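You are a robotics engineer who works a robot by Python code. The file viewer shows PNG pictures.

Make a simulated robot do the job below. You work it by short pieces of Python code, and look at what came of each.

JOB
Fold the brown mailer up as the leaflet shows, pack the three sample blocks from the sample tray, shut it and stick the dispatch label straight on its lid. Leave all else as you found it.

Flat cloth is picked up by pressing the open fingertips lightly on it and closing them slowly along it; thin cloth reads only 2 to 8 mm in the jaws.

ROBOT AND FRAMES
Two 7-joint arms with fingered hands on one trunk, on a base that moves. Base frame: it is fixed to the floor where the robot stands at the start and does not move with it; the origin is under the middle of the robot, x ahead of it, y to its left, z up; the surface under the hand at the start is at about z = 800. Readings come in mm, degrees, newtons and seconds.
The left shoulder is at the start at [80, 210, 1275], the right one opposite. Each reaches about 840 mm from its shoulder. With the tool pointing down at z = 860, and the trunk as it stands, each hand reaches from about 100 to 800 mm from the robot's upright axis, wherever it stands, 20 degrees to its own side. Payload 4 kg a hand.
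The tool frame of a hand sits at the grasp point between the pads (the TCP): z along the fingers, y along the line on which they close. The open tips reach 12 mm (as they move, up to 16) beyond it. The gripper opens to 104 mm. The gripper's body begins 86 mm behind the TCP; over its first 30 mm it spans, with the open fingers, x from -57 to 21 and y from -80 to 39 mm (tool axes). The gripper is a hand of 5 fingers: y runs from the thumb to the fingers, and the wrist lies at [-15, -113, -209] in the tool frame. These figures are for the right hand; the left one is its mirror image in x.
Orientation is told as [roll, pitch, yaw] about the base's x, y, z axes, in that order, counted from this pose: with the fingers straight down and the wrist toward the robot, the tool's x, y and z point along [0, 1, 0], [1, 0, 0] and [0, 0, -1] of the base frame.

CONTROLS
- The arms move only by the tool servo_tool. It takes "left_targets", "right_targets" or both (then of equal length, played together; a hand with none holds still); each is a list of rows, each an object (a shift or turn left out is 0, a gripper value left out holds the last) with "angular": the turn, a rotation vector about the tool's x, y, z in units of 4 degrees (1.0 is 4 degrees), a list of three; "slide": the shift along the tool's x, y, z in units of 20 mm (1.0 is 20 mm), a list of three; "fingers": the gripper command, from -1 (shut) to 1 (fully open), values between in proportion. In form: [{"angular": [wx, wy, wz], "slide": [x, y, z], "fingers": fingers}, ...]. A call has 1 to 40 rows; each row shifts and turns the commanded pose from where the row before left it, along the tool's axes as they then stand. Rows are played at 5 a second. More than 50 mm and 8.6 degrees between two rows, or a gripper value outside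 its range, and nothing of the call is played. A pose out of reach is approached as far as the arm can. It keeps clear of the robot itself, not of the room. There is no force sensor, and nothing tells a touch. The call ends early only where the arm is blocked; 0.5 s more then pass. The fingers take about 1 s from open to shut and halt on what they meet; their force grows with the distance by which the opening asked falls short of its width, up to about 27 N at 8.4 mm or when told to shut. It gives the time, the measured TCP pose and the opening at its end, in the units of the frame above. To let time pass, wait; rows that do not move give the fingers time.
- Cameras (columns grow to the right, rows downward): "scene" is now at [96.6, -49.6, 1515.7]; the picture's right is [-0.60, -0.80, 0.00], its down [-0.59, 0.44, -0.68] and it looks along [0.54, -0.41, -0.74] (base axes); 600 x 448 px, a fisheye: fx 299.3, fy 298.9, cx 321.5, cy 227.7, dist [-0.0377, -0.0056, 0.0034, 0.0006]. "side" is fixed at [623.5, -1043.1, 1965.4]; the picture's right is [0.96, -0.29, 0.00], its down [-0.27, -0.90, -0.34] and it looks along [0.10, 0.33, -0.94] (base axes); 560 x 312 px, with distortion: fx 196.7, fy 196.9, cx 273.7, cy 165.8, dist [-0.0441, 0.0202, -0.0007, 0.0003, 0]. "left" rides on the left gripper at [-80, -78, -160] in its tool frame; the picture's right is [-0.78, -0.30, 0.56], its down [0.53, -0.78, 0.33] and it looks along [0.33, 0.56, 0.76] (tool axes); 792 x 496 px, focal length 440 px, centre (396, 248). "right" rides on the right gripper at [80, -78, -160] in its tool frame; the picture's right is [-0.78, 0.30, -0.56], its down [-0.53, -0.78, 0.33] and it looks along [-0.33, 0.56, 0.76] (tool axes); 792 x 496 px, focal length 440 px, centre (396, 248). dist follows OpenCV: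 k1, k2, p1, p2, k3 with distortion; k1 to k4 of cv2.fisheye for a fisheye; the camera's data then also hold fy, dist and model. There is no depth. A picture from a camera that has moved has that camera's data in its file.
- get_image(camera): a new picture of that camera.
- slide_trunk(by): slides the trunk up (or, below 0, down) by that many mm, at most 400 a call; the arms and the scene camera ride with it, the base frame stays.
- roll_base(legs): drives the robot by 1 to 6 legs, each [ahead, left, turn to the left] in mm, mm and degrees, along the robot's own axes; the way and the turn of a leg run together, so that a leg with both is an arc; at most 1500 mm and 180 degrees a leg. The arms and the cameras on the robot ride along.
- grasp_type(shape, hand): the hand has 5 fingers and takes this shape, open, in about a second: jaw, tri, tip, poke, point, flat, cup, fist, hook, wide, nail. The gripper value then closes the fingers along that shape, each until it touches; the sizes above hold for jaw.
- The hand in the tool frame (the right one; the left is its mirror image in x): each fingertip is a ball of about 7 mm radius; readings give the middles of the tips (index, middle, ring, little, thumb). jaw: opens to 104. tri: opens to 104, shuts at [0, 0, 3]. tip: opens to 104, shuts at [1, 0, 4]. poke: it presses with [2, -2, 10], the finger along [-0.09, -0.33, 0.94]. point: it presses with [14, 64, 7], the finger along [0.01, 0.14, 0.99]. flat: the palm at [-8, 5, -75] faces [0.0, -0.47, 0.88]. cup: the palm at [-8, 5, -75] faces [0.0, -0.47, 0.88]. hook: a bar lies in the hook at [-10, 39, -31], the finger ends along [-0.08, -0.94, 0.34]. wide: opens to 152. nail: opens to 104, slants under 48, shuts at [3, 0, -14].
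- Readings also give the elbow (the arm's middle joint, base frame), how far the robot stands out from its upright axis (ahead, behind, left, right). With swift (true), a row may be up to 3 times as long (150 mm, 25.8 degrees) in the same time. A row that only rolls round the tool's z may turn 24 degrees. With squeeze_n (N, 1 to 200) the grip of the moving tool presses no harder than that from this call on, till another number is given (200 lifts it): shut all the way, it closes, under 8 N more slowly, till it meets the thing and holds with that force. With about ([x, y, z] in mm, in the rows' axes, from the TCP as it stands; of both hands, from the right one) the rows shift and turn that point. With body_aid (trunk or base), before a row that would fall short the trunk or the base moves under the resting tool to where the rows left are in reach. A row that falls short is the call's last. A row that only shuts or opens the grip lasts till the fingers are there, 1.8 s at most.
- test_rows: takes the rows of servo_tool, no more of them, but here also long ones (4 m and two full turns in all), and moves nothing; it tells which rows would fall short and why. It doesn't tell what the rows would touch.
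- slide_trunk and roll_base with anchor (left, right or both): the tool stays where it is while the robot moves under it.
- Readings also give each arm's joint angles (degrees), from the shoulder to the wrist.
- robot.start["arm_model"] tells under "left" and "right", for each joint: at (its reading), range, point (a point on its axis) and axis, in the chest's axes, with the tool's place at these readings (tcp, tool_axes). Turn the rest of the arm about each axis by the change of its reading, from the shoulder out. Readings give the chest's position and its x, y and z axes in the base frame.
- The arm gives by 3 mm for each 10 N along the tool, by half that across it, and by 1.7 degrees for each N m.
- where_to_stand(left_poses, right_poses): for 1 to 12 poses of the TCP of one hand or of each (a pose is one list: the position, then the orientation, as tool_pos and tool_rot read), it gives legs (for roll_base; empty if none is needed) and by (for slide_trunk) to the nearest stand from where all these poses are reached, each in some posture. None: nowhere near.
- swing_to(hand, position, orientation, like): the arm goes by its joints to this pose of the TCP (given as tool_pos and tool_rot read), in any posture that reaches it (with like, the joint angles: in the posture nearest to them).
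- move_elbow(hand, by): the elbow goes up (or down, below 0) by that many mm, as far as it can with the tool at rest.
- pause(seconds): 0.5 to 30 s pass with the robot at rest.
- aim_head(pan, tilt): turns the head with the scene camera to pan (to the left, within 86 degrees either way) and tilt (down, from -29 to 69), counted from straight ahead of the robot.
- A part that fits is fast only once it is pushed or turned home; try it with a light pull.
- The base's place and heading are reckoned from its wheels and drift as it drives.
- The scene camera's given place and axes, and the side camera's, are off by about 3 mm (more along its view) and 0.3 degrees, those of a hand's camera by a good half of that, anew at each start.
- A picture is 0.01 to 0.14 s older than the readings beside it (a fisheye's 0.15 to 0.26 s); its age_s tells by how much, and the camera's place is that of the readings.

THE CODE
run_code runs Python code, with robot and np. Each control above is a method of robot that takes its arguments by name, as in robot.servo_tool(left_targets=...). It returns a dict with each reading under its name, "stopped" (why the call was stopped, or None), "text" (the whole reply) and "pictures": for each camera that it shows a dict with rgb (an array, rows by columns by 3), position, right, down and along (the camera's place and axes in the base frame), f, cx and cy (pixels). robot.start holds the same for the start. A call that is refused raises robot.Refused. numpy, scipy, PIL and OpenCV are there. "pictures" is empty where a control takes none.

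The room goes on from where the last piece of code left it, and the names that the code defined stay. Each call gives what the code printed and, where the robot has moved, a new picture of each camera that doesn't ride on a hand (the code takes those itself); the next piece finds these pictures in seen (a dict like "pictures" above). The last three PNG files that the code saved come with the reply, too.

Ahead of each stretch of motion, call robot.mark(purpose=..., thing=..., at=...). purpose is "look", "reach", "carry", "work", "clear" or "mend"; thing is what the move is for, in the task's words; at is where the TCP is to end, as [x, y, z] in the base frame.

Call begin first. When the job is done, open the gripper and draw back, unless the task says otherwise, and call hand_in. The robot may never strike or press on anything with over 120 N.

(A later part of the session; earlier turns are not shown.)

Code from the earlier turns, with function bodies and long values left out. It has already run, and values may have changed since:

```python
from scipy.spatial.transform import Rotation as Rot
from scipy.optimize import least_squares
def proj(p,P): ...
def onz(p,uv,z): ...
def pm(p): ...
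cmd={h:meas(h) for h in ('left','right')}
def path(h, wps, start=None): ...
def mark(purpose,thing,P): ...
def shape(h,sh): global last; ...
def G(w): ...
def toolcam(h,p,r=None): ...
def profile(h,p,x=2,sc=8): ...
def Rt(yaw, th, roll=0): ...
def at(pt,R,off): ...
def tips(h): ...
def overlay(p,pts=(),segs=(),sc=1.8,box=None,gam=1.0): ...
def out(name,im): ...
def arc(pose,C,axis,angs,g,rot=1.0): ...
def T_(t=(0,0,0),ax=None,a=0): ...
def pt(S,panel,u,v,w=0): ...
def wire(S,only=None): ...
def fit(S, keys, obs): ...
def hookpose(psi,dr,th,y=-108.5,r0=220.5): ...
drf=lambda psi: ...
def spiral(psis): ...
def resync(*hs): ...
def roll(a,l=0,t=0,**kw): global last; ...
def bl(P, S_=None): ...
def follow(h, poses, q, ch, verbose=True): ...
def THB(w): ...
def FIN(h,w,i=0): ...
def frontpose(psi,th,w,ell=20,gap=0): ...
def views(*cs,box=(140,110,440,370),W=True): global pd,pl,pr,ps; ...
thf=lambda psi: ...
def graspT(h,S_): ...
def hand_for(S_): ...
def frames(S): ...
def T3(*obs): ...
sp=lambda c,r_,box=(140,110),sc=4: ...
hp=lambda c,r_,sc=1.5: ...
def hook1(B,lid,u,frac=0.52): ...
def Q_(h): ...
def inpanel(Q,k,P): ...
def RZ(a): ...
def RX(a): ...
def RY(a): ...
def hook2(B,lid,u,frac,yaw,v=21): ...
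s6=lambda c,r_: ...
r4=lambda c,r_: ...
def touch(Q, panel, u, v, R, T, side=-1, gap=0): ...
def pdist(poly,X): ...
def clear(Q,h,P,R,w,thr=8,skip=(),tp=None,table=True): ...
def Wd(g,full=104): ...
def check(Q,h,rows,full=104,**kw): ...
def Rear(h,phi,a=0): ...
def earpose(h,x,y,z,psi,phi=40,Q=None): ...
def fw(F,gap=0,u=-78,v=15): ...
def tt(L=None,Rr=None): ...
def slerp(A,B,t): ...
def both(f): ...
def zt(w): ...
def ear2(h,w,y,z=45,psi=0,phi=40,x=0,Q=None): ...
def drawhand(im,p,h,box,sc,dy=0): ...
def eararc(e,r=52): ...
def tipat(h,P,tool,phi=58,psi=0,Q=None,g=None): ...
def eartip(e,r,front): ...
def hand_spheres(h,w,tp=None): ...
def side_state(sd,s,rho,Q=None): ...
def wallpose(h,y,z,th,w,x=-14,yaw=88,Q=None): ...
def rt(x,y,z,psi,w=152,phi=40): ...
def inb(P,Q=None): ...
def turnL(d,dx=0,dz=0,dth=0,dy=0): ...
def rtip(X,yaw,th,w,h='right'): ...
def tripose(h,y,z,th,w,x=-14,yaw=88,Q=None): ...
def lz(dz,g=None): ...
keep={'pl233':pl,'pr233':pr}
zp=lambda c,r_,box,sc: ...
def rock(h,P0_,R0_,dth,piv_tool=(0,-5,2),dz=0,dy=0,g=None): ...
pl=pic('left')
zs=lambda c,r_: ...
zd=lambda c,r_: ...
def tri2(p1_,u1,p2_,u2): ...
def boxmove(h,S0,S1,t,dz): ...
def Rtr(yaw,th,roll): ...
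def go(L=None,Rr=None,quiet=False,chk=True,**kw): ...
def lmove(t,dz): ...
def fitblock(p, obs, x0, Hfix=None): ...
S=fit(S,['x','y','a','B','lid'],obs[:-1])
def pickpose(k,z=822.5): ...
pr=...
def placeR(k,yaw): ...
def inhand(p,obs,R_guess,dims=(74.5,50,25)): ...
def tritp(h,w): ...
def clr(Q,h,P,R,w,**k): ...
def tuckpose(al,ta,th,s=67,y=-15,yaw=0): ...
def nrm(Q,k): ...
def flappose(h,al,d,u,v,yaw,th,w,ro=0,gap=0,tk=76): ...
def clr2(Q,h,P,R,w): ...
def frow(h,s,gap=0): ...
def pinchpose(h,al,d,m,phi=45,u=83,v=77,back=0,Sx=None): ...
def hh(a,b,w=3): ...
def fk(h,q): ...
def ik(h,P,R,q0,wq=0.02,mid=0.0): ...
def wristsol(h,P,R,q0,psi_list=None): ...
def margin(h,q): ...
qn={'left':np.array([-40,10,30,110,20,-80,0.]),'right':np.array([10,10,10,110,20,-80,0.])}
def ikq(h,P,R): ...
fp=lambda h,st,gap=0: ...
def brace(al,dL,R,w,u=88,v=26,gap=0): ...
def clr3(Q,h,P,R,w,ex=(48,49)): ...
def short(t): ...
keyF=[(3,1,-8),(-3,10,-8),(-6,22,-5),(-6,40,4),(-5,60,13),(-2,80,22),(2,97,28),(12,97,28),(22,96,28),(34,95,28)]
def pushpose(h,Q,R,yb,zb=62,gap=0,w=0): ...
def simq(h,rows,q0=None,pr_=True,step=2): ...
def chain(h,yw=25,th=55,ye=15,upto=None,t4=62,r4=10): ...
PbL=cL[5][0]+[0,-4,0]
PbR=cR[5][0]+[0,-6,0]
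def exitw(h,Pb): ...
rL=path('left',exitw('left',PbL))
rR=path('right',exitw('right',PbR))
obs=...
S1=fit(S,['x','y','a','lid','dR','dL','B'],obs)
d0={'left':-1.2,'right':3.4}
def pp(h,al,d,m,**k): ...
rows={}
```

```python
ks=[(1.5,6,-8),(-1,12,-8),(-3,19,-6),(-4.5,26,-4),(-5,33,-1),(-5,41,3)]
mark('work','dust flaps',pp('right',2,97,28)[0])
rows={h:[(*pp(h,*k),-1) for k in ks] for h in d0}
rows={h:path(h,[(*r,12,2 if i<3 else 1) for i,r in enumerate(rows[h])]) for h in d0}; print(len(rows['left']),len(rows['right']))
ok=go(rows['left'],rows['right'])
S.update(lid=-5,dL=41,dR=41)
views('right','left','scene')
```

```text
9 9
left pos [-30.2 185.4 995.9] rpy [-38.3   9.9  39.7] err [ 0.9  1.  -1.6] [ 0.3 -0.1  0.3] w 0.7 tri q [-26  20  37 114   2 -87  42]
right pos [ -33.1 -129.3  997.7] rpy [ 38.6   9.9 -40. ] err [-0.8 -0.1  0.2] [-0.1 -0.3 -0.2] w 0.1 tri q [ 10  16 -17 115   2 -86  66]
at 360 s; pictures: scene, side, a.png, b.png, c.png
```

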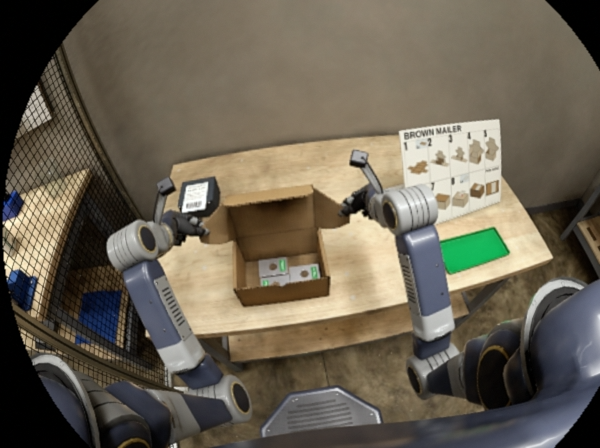

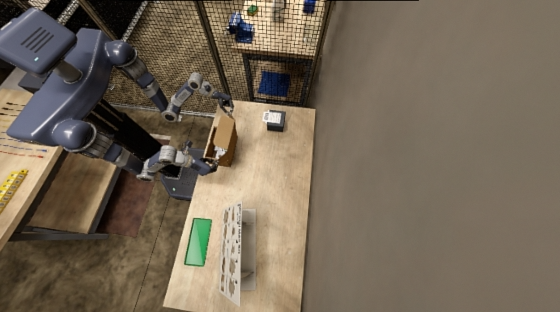

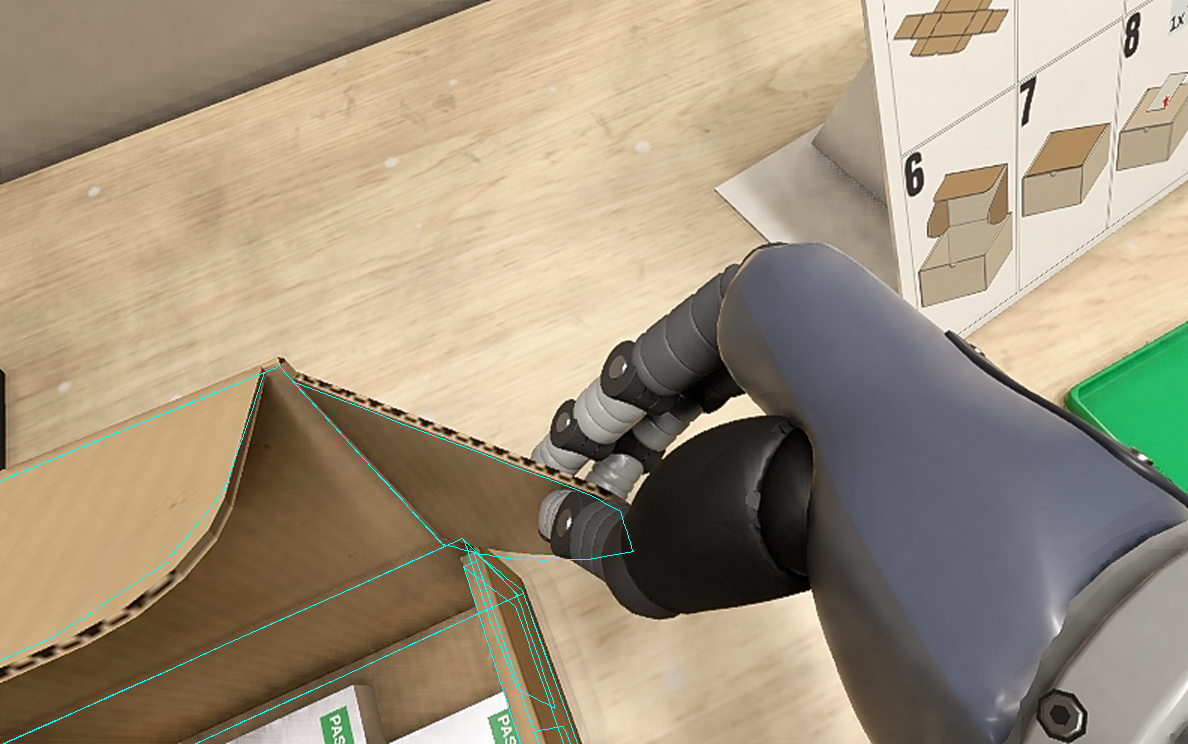

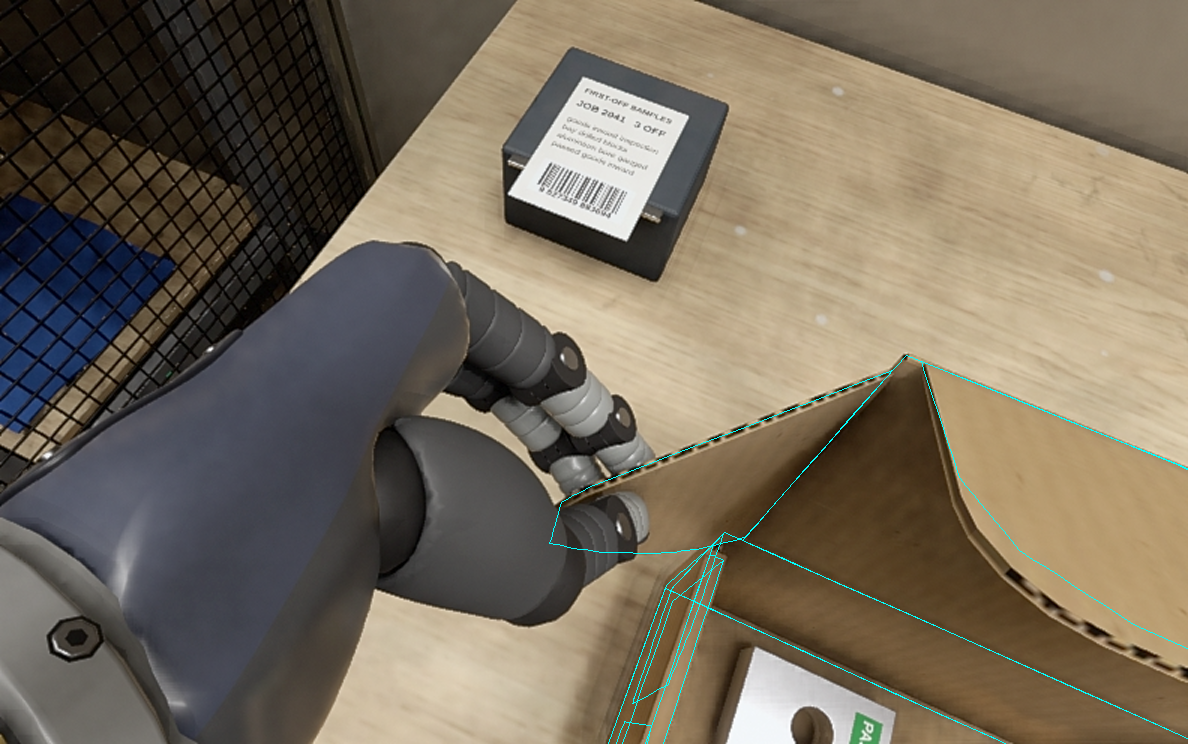

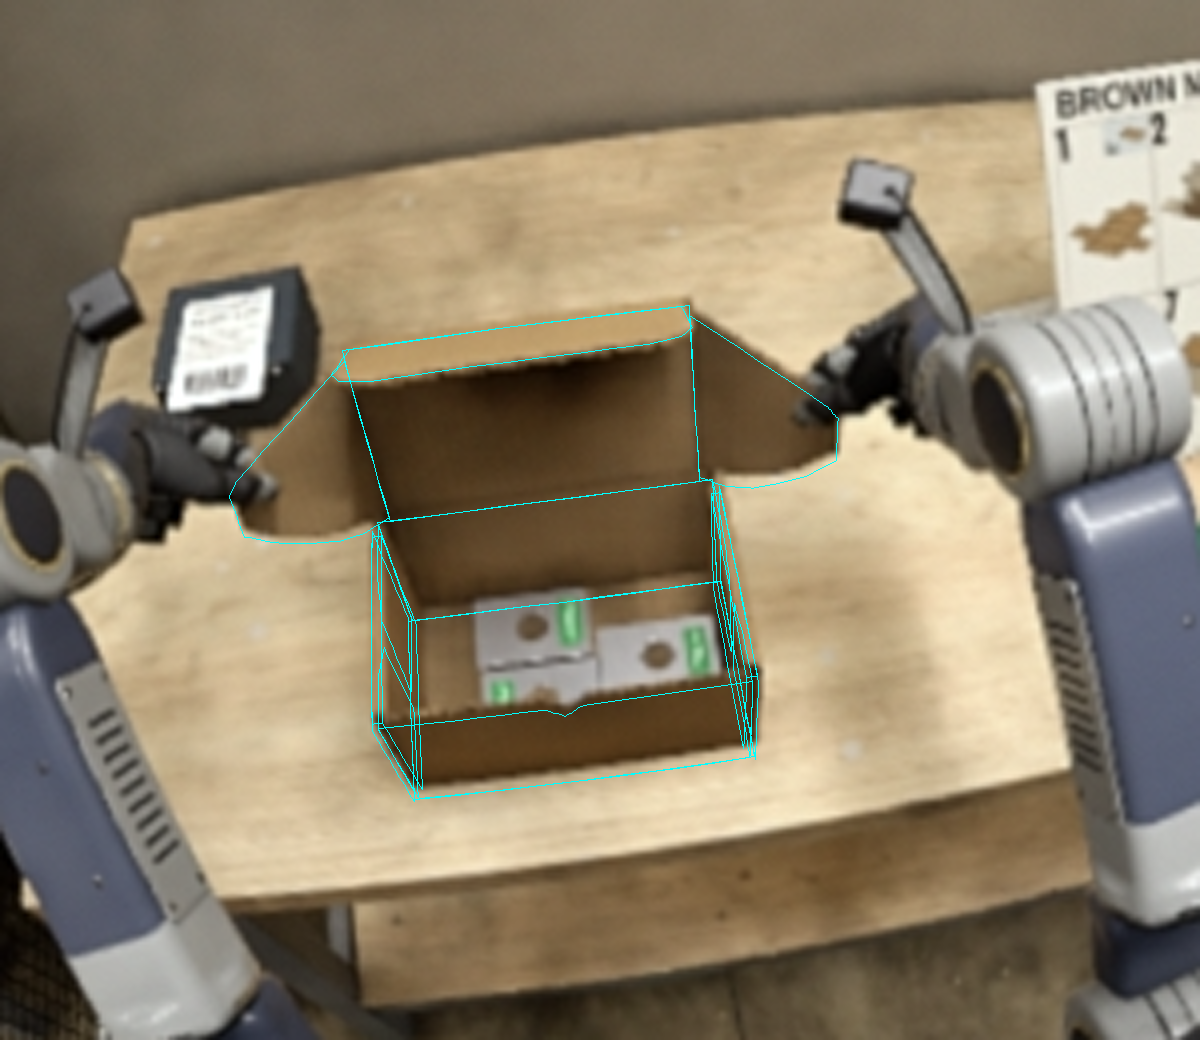

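```python
keep['lab_l1']=pl; keep['leaf360']=pr
ks=[(-5,50,8),(-5,60,13),(-5,70,18),(-5,80,22),(-4,89,25),(-2,97,28)]
rows={h:path(h,[(*pp(h,*k),-1,12) for k in ks]) for h in d0}; print(len(rows['left']),len(rows['right']),hh(rows['left'][-1],rows['right'][-1]))
ok=go(rows['left'],rows['right'])
S.update(lid=-2,dL=97,dR=97)
views('right','left','scene')
```

```text
11 11 35
left pos [-63.2 117.3 996.9] rpy [-40.7  20.   79.4] err [-0.4  0.9 -1.7] [1.  0.  0.5] w 3.0 tri q [-51  18  28 115 -36 -98 105]
right pos [-63.3 -62.5 998.8] rpy [ 41.   20.3 -79.8] err [ 0.2 -1.5  0.2] [-0.6 -0.2 -0.6] w 0.1 tri q [ -15   22  -24  110  -27 -109  126]
at 363 s; pictures: scene, side, a.png, b.png, c.png
```

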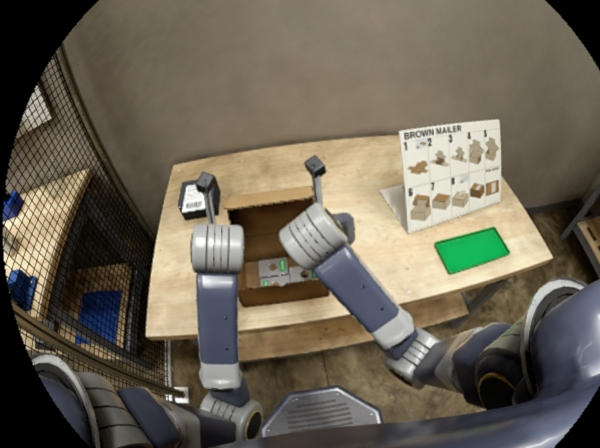

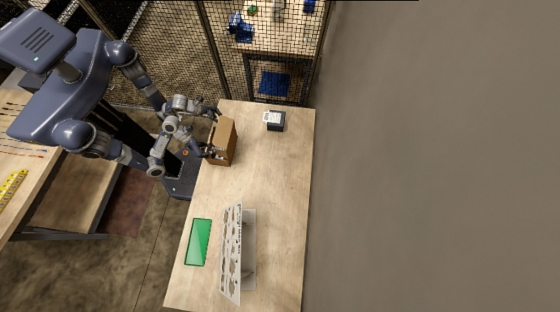

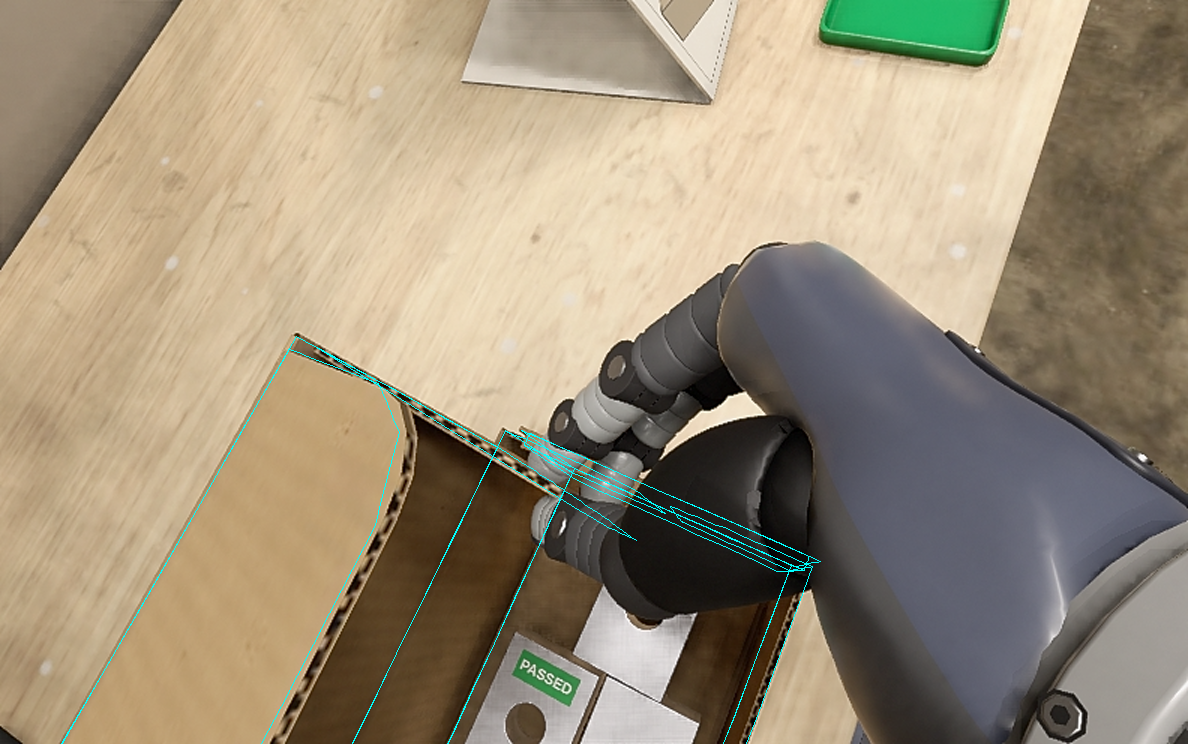

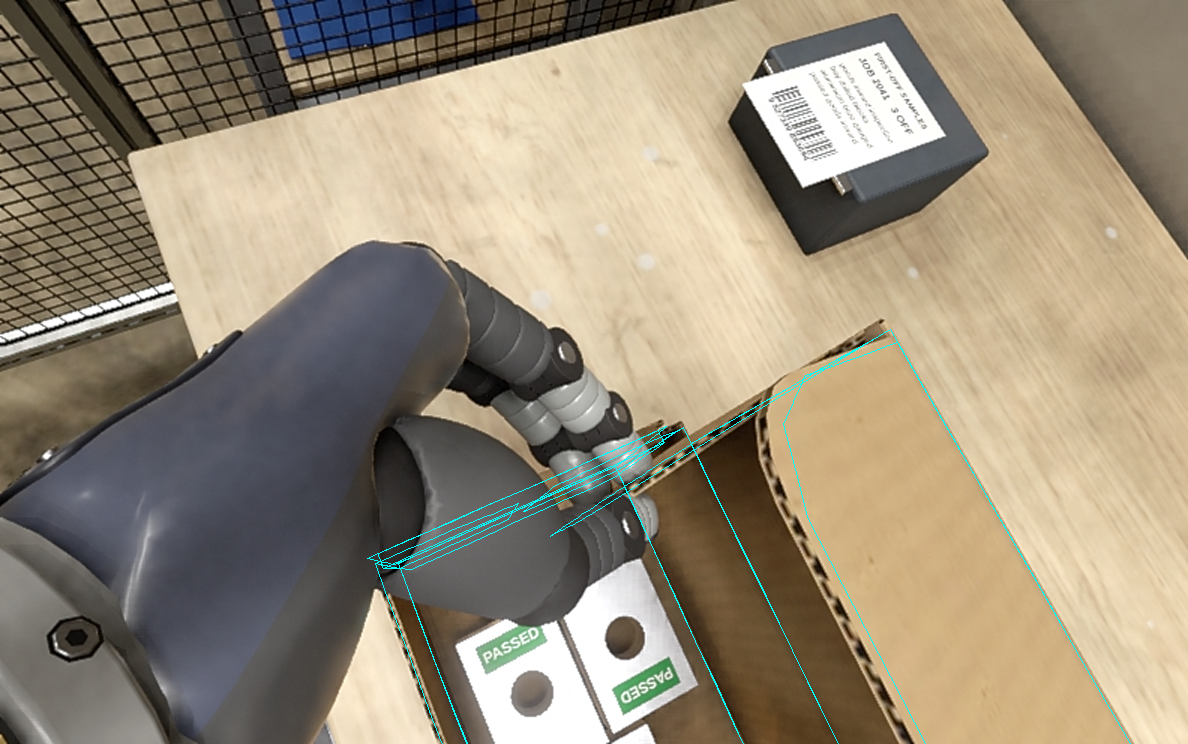

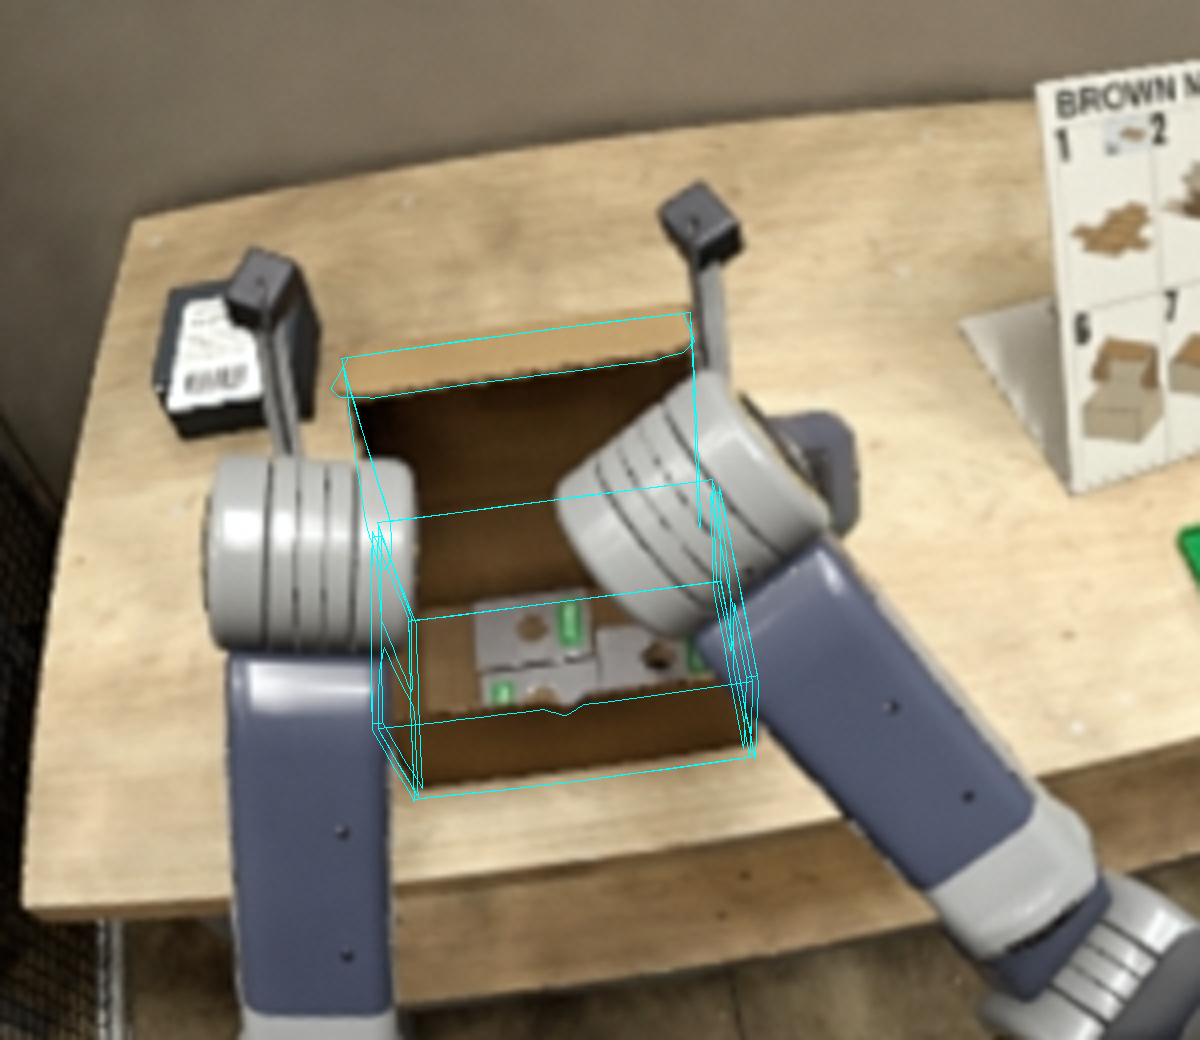

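```python
keep['lab_l2']=pl
ks=[(3,86,97,45),(9,87.5,97,45),(15,89,96.5,46),(21,89,96,48),(27,89,95.5,50),(34.5,89,95,53)]
rows={h:path(h,[(*pp(h,al,d,28,phi=ph,Sx=dict(S,B=B_)),-1,12) for al,B_,d,ph in ks]) for h in d0}
Qe=dict(S,B=89,lid=34.5,dL=95,dR=95)
print(len(rows['left']),hh(rows['left'][-1],rows['right'][-1]),[clr(Qe,h,*rows[h][-1][:2],3,thr=14,skip=('dL','dR')) for h in d0],tt(rows['left'],rows['right']))
mark('work','lid, dust flaps inside the side walls',rows['right'][-1][0])
ok=go(rows['left'],rows['right'])
if ok: S.update(Qe)
views('right','left','scene')
```

```text
12 57 [{'eFL': ('middle', 12), 'sL': ('middle', 7), 'tL': ('middle', 7), 'rL': ('middle', 7)}, {'eFR': ('middle', 12), 'sR': ('middle', 7), 'tR': ('middle', 7), 'rR': ('middle', 7)}] every row is in reach
left pos [-115.4  120.   934. ] rpy [-73.8  11.3  68. ] err [0.7 0.7 1.7] [ 0.2 -0.1  0.9] w 2.4 tri q [-64 -24  14 112 -63 -64 172]
right pos [-117.9  -65.3  934.3] rpy [ 74.2  11.4 -68.4] err [-1.2 -1.8  2. ] [ 0.  -0.4 -0.9] w 0.1 tri q [-16 -18 -28 106 -75 -59 167]
at 366 s; pictures: scene, side, a.png, b.png, c.png
```

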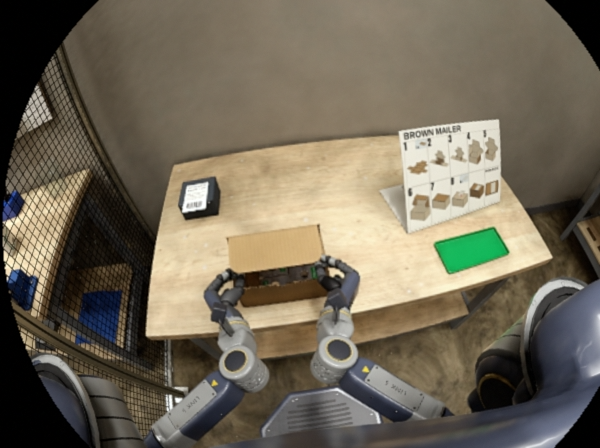

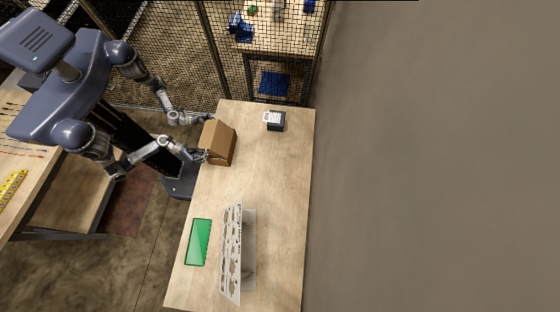

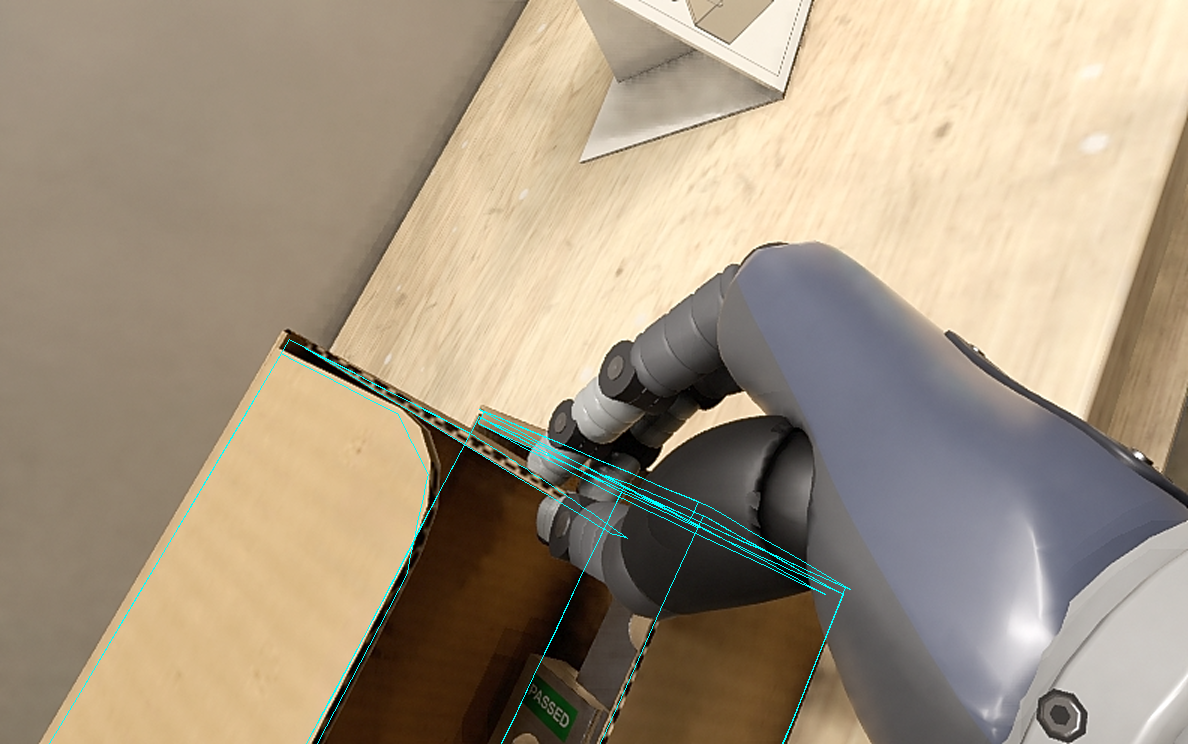

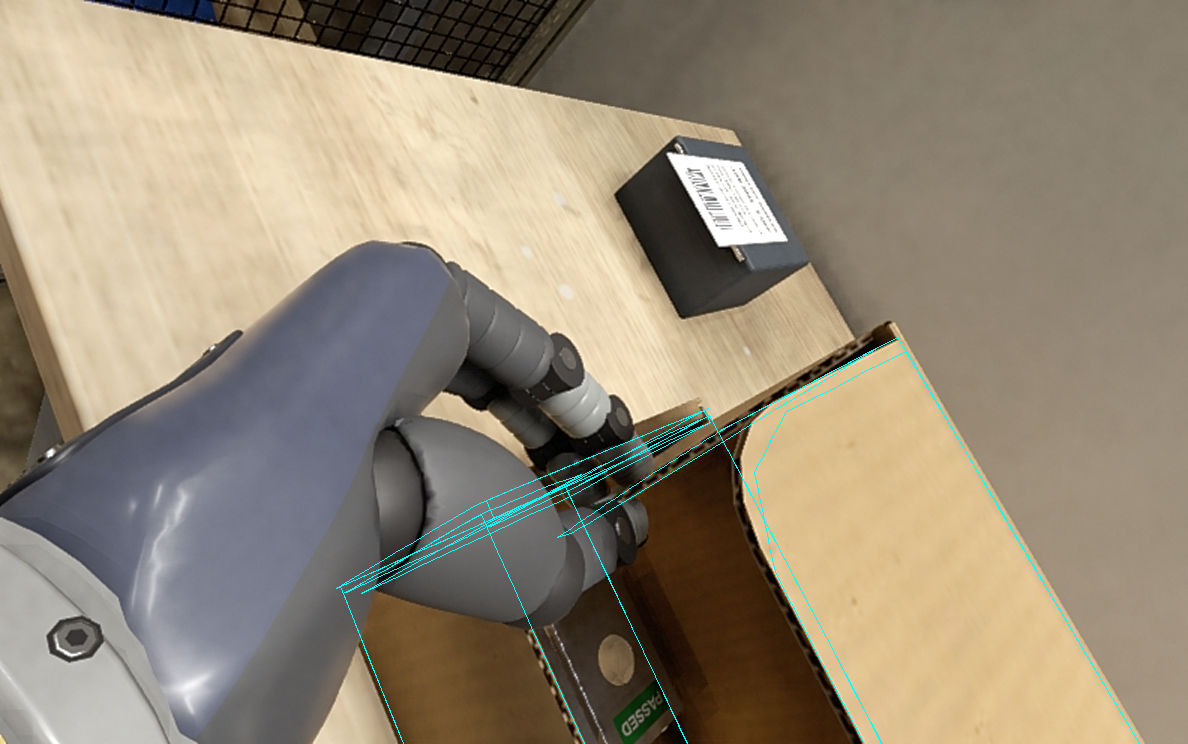

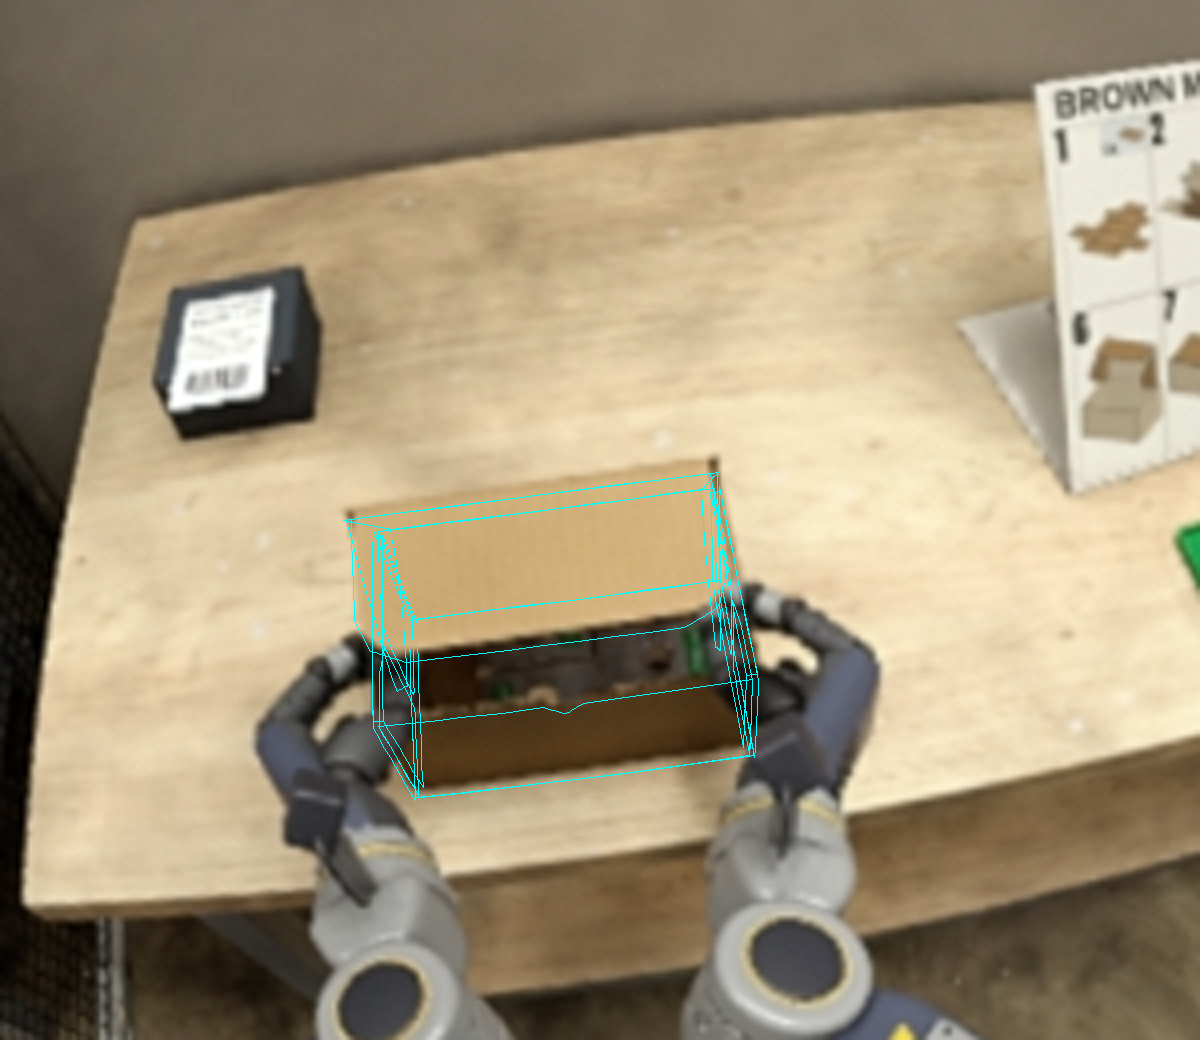

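```python
keep['lab_l3']=pl
def lidgrip(al,ta,u=113,w=40,y=-8,th=None,gap=0,Sx=None,yaw=0):
    Q=dict(Sx or S,lid=al,tuck=ta); f=pt(Q,'lid',u,y,-8.4-gap); D=w+16.5
    ss=np.linspace(5,79,300); T=np.array([pt(Q,'tuck',s,y,-8.4-gap) for s in ss[[0,-1]]]); T=T[0]+(T[1]-T[0])*((ss-5)/74)[:,None]
    i=np.argmin(abs(np.linalg.norm(T-f,axis=1)-D)); v=RZ(-Q['a'])@(f-T[i]); th_=np.degrees(np.arctan2(v[2],v[0])) if th is None else th
    R=Rt(Q['a']+yaw,th_,0); return at(f,R,[0,w/2+8,4]),R,Q,round(float(th_)),round(float(ss[i]))
keyL=[(34,68),(38,76),(42,86),(45,96),(48,106),(50,115),(55,115),(61,110)]
q=qn['right']
for k in keyL:
    P,R,Q,th,s=lidgrip(*k); q,e=ik('right',P,R,q); print(k,P.round(),th,s,'tip',inb(pt(Q,'tuck',79.5,0)).round(),q.round(),round(e,1),clr(Q,'right',P,R,40,thr=6))
out('a.png',overlay(keep['lab_l1'],sc=6,box=(320,20,500,200))); out('b.png',overlay(keep['lab_l2'],sc=6,box=(480,0,670,180))); out('c.png',overlay(keep['lab_l3'],sc=7,box=(400,80,550,220)))
```

```text
(34, 68) [ -85.   20. 1013.] -11 38 tip [[-81.   0. 197.]] [ -35.   41.    1.   94.  -16. -112.   25.] 0.0 {'lid': ('index', 0), 'tuck': ('thumb', 1)}
(38, 76) [ -93.   20. 1004.] -1 39 tip [[-83.  -0. 176.]] [ -38.   32.    0.  102.  -22. -104.   27.] 0.0 {'lid': ('index', 0), 'tuck': ('thumb', 1)}
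(42, 86) [-100.   20.  994.] 10 41 tip [[-81.   0. 153.]] [-41.  22.  -4. 109. -30. -93.  33.] 0.0 {'lid': ('index', 0), 'tuck': ('thumb', 1)}
(45, 96) [-104.   20.  985.] 22 43 tip [[-73.   0. 135.]] [-43.  12.  -7. 111. -41. -80.  42.] 0.0 {'lid': ('index', 0), 'tuck': ('thumb', 1)}
(48, 106) [-106.   20.  975.] 34 46 tip [[-63.   0. 121.]] [-45.   2. -10. 110. -56. -68.  55.] 0.0 {'lid': ('index', 0), 'tuck': ('thumb', 1)}
(50, 115) [-106.   20.  968.] 45 49 tip [[-52.   0. 112.]] [-46.  -3. -11. 105. -74. -61.  71.] 0.0 {'lid': ('index', 0), 'tuck': ('thumb', 1)}
(55, 115) [-111.   20.  959.] 50 49 tip [[-52.   0. 101.]] [-47.  -6. -11. 101. -84. -60.  81.] 0.0 {'lid': ('index', 0), 'tuck': ('thumb', 1)}
(61, 110) [-118.   20.  949.] 51 47 tip [[-59.   0.  89.]] [-48.  -7. -11.  99. -87. -60.  85.] 0.0 {'lid': ('index', 0), 'tuck': ('thumb', 1)}
at 366 s; pictures: a.png, b.png, c.png
```

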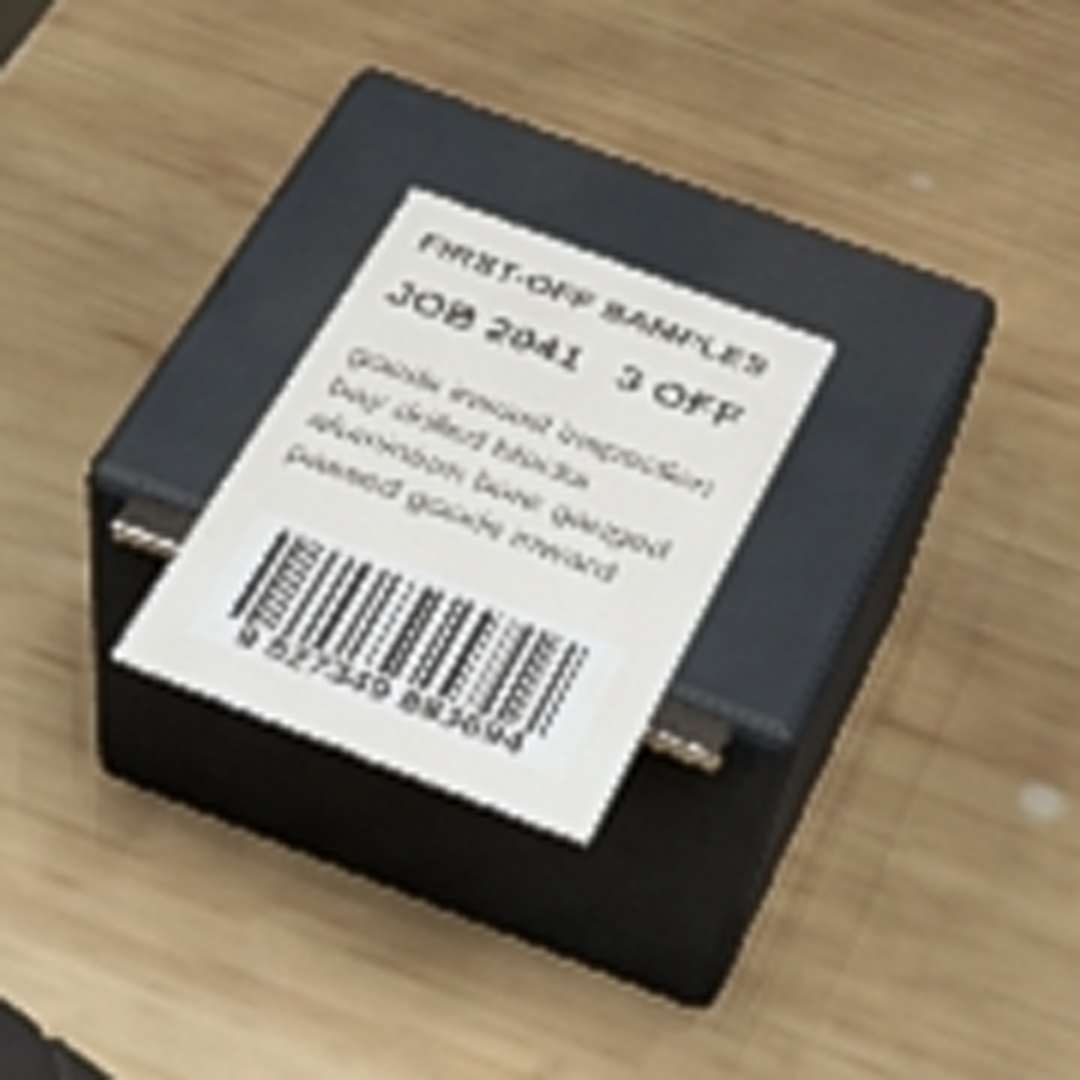

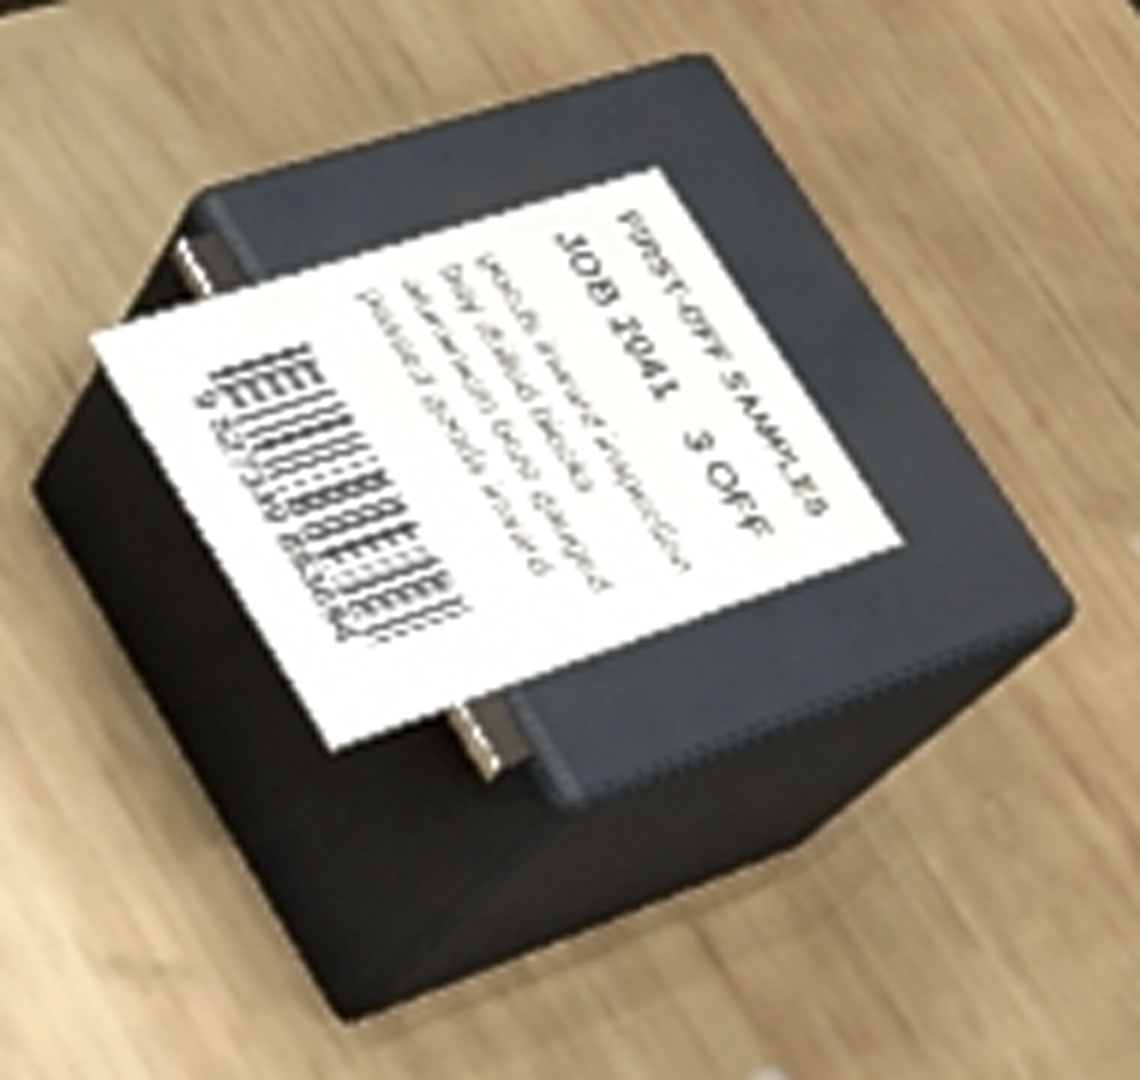

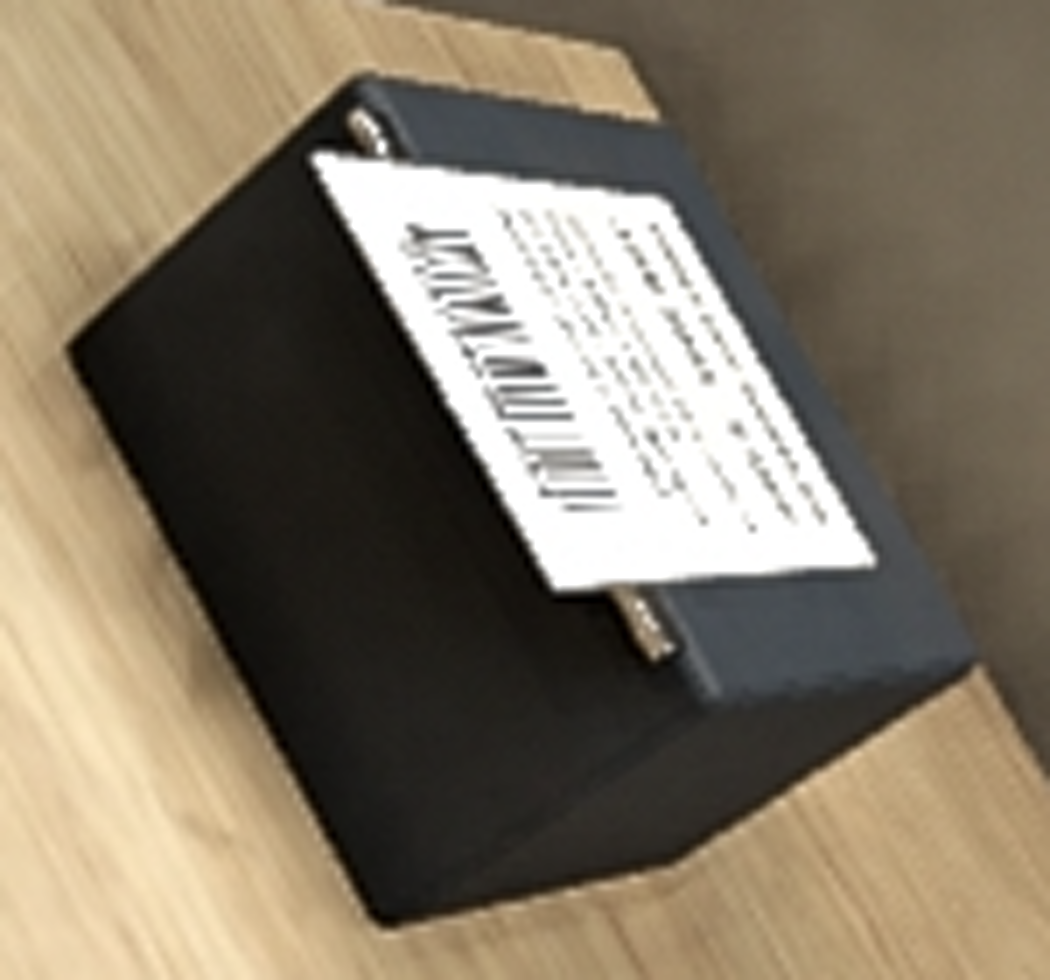

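```python
z1=lambda c,r:(320+c/6-.5+1/12,20+r/6-.5+1/12); z2=lambda c,r:(480+c/6-.5+1/12,r/6-.5+1/12); z3=lambda c,r:(400+c/7-.5+1/14,80+r/7-.5+1/14)
print(zp(408,187,(320,20,500,200),6),z1(408,187))
K=keep
ob=[(K['lab_l1'],(1,1),z1(409,186)),(K['lab_l1'],(1,-1),z1(837,343)),(K['lab_l1'],(-1,-1),z1(588,848)),(K['lab_l1'],(-1,1),z1(110,655)),
(K['lab_l2'],(1,1),z2(657,167)),(K['lab_l2'],(1,-1),z2(906,543)),(K['lab_l2'],(-1,-1),z2(332,754)),(K['lab_l2'],(-1,1),z2(88,336)),
(K['lab_l3'],(1,1),z3(667,198)),(K['lab_l3'],(1,-1),z3(878,564)),(K['lab_l3'],(-1,-1),z3(554,592)),(K['lab_l3'],(-1,1),z3(308,152)),
(K['lab_r1'],(1,1),hp(97,124)),(K['lab_r1'],(1,-1),hp(198,188)),(K['lab_r1'],(-1,-1),hp(103,258)),(K['lab_r3'],(1,1),hp(130,271)),(K['lab_r3'],(1,-1),hp(208,271)),(K['lab_r3'],(-1,1),hp(34,364))]
def labfit(ob,x0,fix=None):
    def res(v):
        R=RZ(v[3])@Rot.from_euler('y',v[6],degrees=True).as_matrix()@Rot.from_euler('x',v[7],degrees=True).as_matrix()
        o=[proj(pm(p),v[:3]+R@[s[0]*v[4]/2,s[1]*v[5]/2,0])-np.array(px) for p,s,px in ob]
        if fix: o.append(np.array([(v[i]-val)*w for i,val,w in fix]))
        return np.concatenate(o)
    s=least_squares(res,x0); print('c',s.x[:3].round(1),'yaw %.1f L %.1f W %.1f pitch %.1f roll %.1f'%tuple(s.x[3:]),'res',s.fun.round(1)); return s.x
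LB=labfit(ob,[215,267,868,0,110,75,0,0]); LB1=labfit(ob[:12],LB)
for px in (z1(100,775),z1(705,1008)): print(onz(pm(K['lab_l1']),px,800).round(1))
for px in (z2(35,485),z2(345,1022),z2(800,848)): print(onz(pm(K['lab_l2']),px,800).round(1))
print(T3((K['lab_l1'],z1(715,770)),(K['lab_l2'],z2(488,783)),(K['lab_l3'],z3(655,660))))
```

```text
(387.5833333333333, 50.75) (387.5833333333333, 50.75000000000001)
c [208.  272.8 876.3] yaw 0.3 L 112.7 W 77.2 pitch -1.1 roll -0.1 res [-2.   0.1 -1.5  0.4 -1.9 -0.4 -2.1  0.4  0.  -0.4  0.   0.2  0.6 -0.4
  0.3 -0.   0.8  1.5  1.5  1.8  1.6  2.   1.6  2.6 -0.2 -0.3 -0.   0.
 -0.7  0.6  1.  -0.8 -0.8 -0.4 -0.4 -0.4]
c [207.9 272.8 876.6] yaw 0.3 L 113.5 W 77.0 pitch -0.8 roll 0.0 res [-1.8 -0.1 -1.6  0.3 -2.1 -0.2 -2.3  0.5  0.4 -0.5  0.1  0.   0.2 -0.5
  0.1 -0.1  1.   1.5  1.4  1.8  1.5  1.8  1.8  2.3]
[186.2 330.1 800. ]
[188.5 212.9 800. ]
[186.8 332.6 800. ]
[187.6 215.1 800. ]
[294.7 214.8 800. ]
(array([175. , 222.5, 873.4]), [2.1, 0.6, 2.4])
at 366 s; pictures: none, as the robot has not moved
```

```python
S['tuck']=69
Pc,Rc=cmd['right']; Pg,Rg,Qg,th,s=lidgrip(34.5,79,y=-12); print(Pg,th,s)
Pw=pp('right',34.5,91,28,phi=53,back=38)[0]
wR=[(Pc+[0,-3,0],Rc,G(24),20,2),(Pw+[0,-2,2],Rc,G(28),20),((-178,-100,985),slerp(Rc,Rg,0.3),G(34),35),((-160,-70,1045),slerp(Rc,Rg,0.65),G(40),35),(Pg+[-12,-15,42],slerp(Rc,Rg,0.95),G(40),35),(Pg+[0,0,22],Rg,G(40),25)]
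rR=path('right',wR); Qc=dict(S,dR=88)
for P,R,g in rR: print(P.round(),round(Wd(g)),clr(Qc,'right',P,R,Wd(g),thr=14),hh((*cmd['left'],0),(P,R,g),30))
keyL=[(38,84),(42,91),(45,99),(48,107),(50,115),(55,115),(61,110)]
r2=rR+[(Pg,Rg,G(40))]+[(*lidgrip(*k,y=-12)[:2],G(40)) for k in keyL]
print(len(r2),tt(None,r2))
```

```text
[ -86.79592843   15.79748111 1008.60516223] -3 40
[-117.  -65.  932.] 12 {'eFR': ('middle', 11), 'dR': ('middle', -4), 'sR': ('middle', 6), 'tR': ('middle', 6), 'rR': ('middle', 6)} 58
[-117.  -67.  932.] 24 {'eFR': ('middle', 11), 'dR': ('middle', 3), 'sR': ('middle', 5), 'tR': ('middle', 5), 'rR': ('middle', 8)} 60
[-135.  -69.  940.] 26 {'dR': ('middle', 5), 'sR': ('middle', 13), 'tR': ('middle', 13)} 63
[-153.  -71.  947.] 28 {} 68
[-159.  -78.  956.] 30 {} 92
[-165.  -85.  966.] 31 {} 115
[-172.  -93.  975.] 32 {} 138
[-178. -100.  985.] 34 {} 161
[-174.  -94.  997.] 35 {} 170
[-171.  -88. 1009.] 36 {} 171
[-167.  -82. 1021.] 38 {} 171
[-164.  -76. 1033.] 39 {} 171
[-160.  -70. 1045.] 40 {} 172
[-145.  -52. 1046.] 40 {} 159
[-129.  -35. 1048.] 40 {} 147
[-114.  -17. 1049.] 40 {} 137
[-9.900e+01  1.000e+00  1.051e+03] 40 {} 130
[ -93.    8. 1041.] 40 {} 119
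[ -87.   16. 1031.] 40 {'lid': ('index', 13), 'tuck': ('index', 13)} 109
27 every row is in reach
at 366 s; pictures: scene, side
```

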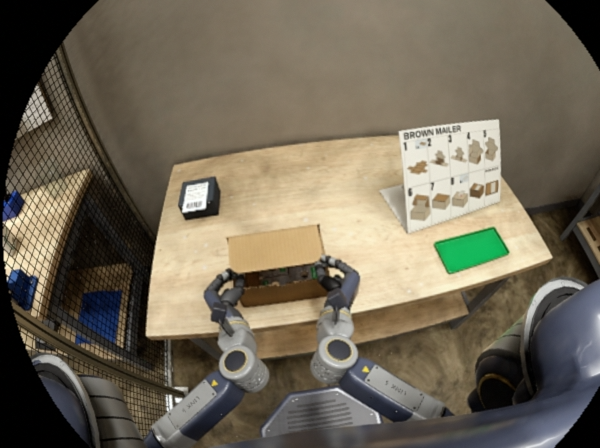

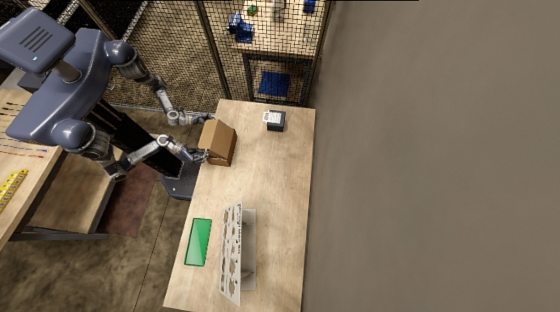

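```python
mark('reach','lid and tuck',Pg)
rL=path('left',[(cmd['left'][0]+[0,5,0],cmd['left'][1],-1,3)])
ok=go(rL,rR)
S.update(dL=91,dR=88)
views('right','left','scene')
```

```text
left pos [-115.5  123.5  933.1] rpy [-73.7  11.4  67.6] err [ 0.5 -0.9  0.8] [0.2 0.  0.4] w 2.9 tri q [-63 -25  15 112 -63 -63 172]
right pos [ -85.8   15.9 1030.4] rpy [ 0.4  2.6 -0.2] err [ 1.   0.1 -0.2] [ 0.4  0.  -0. ] w 39.9 tri q [ -28   38  -12  102  -15 -111   31]
at 371 s; pictures: scene, side, a.png, b.png, c.png
```

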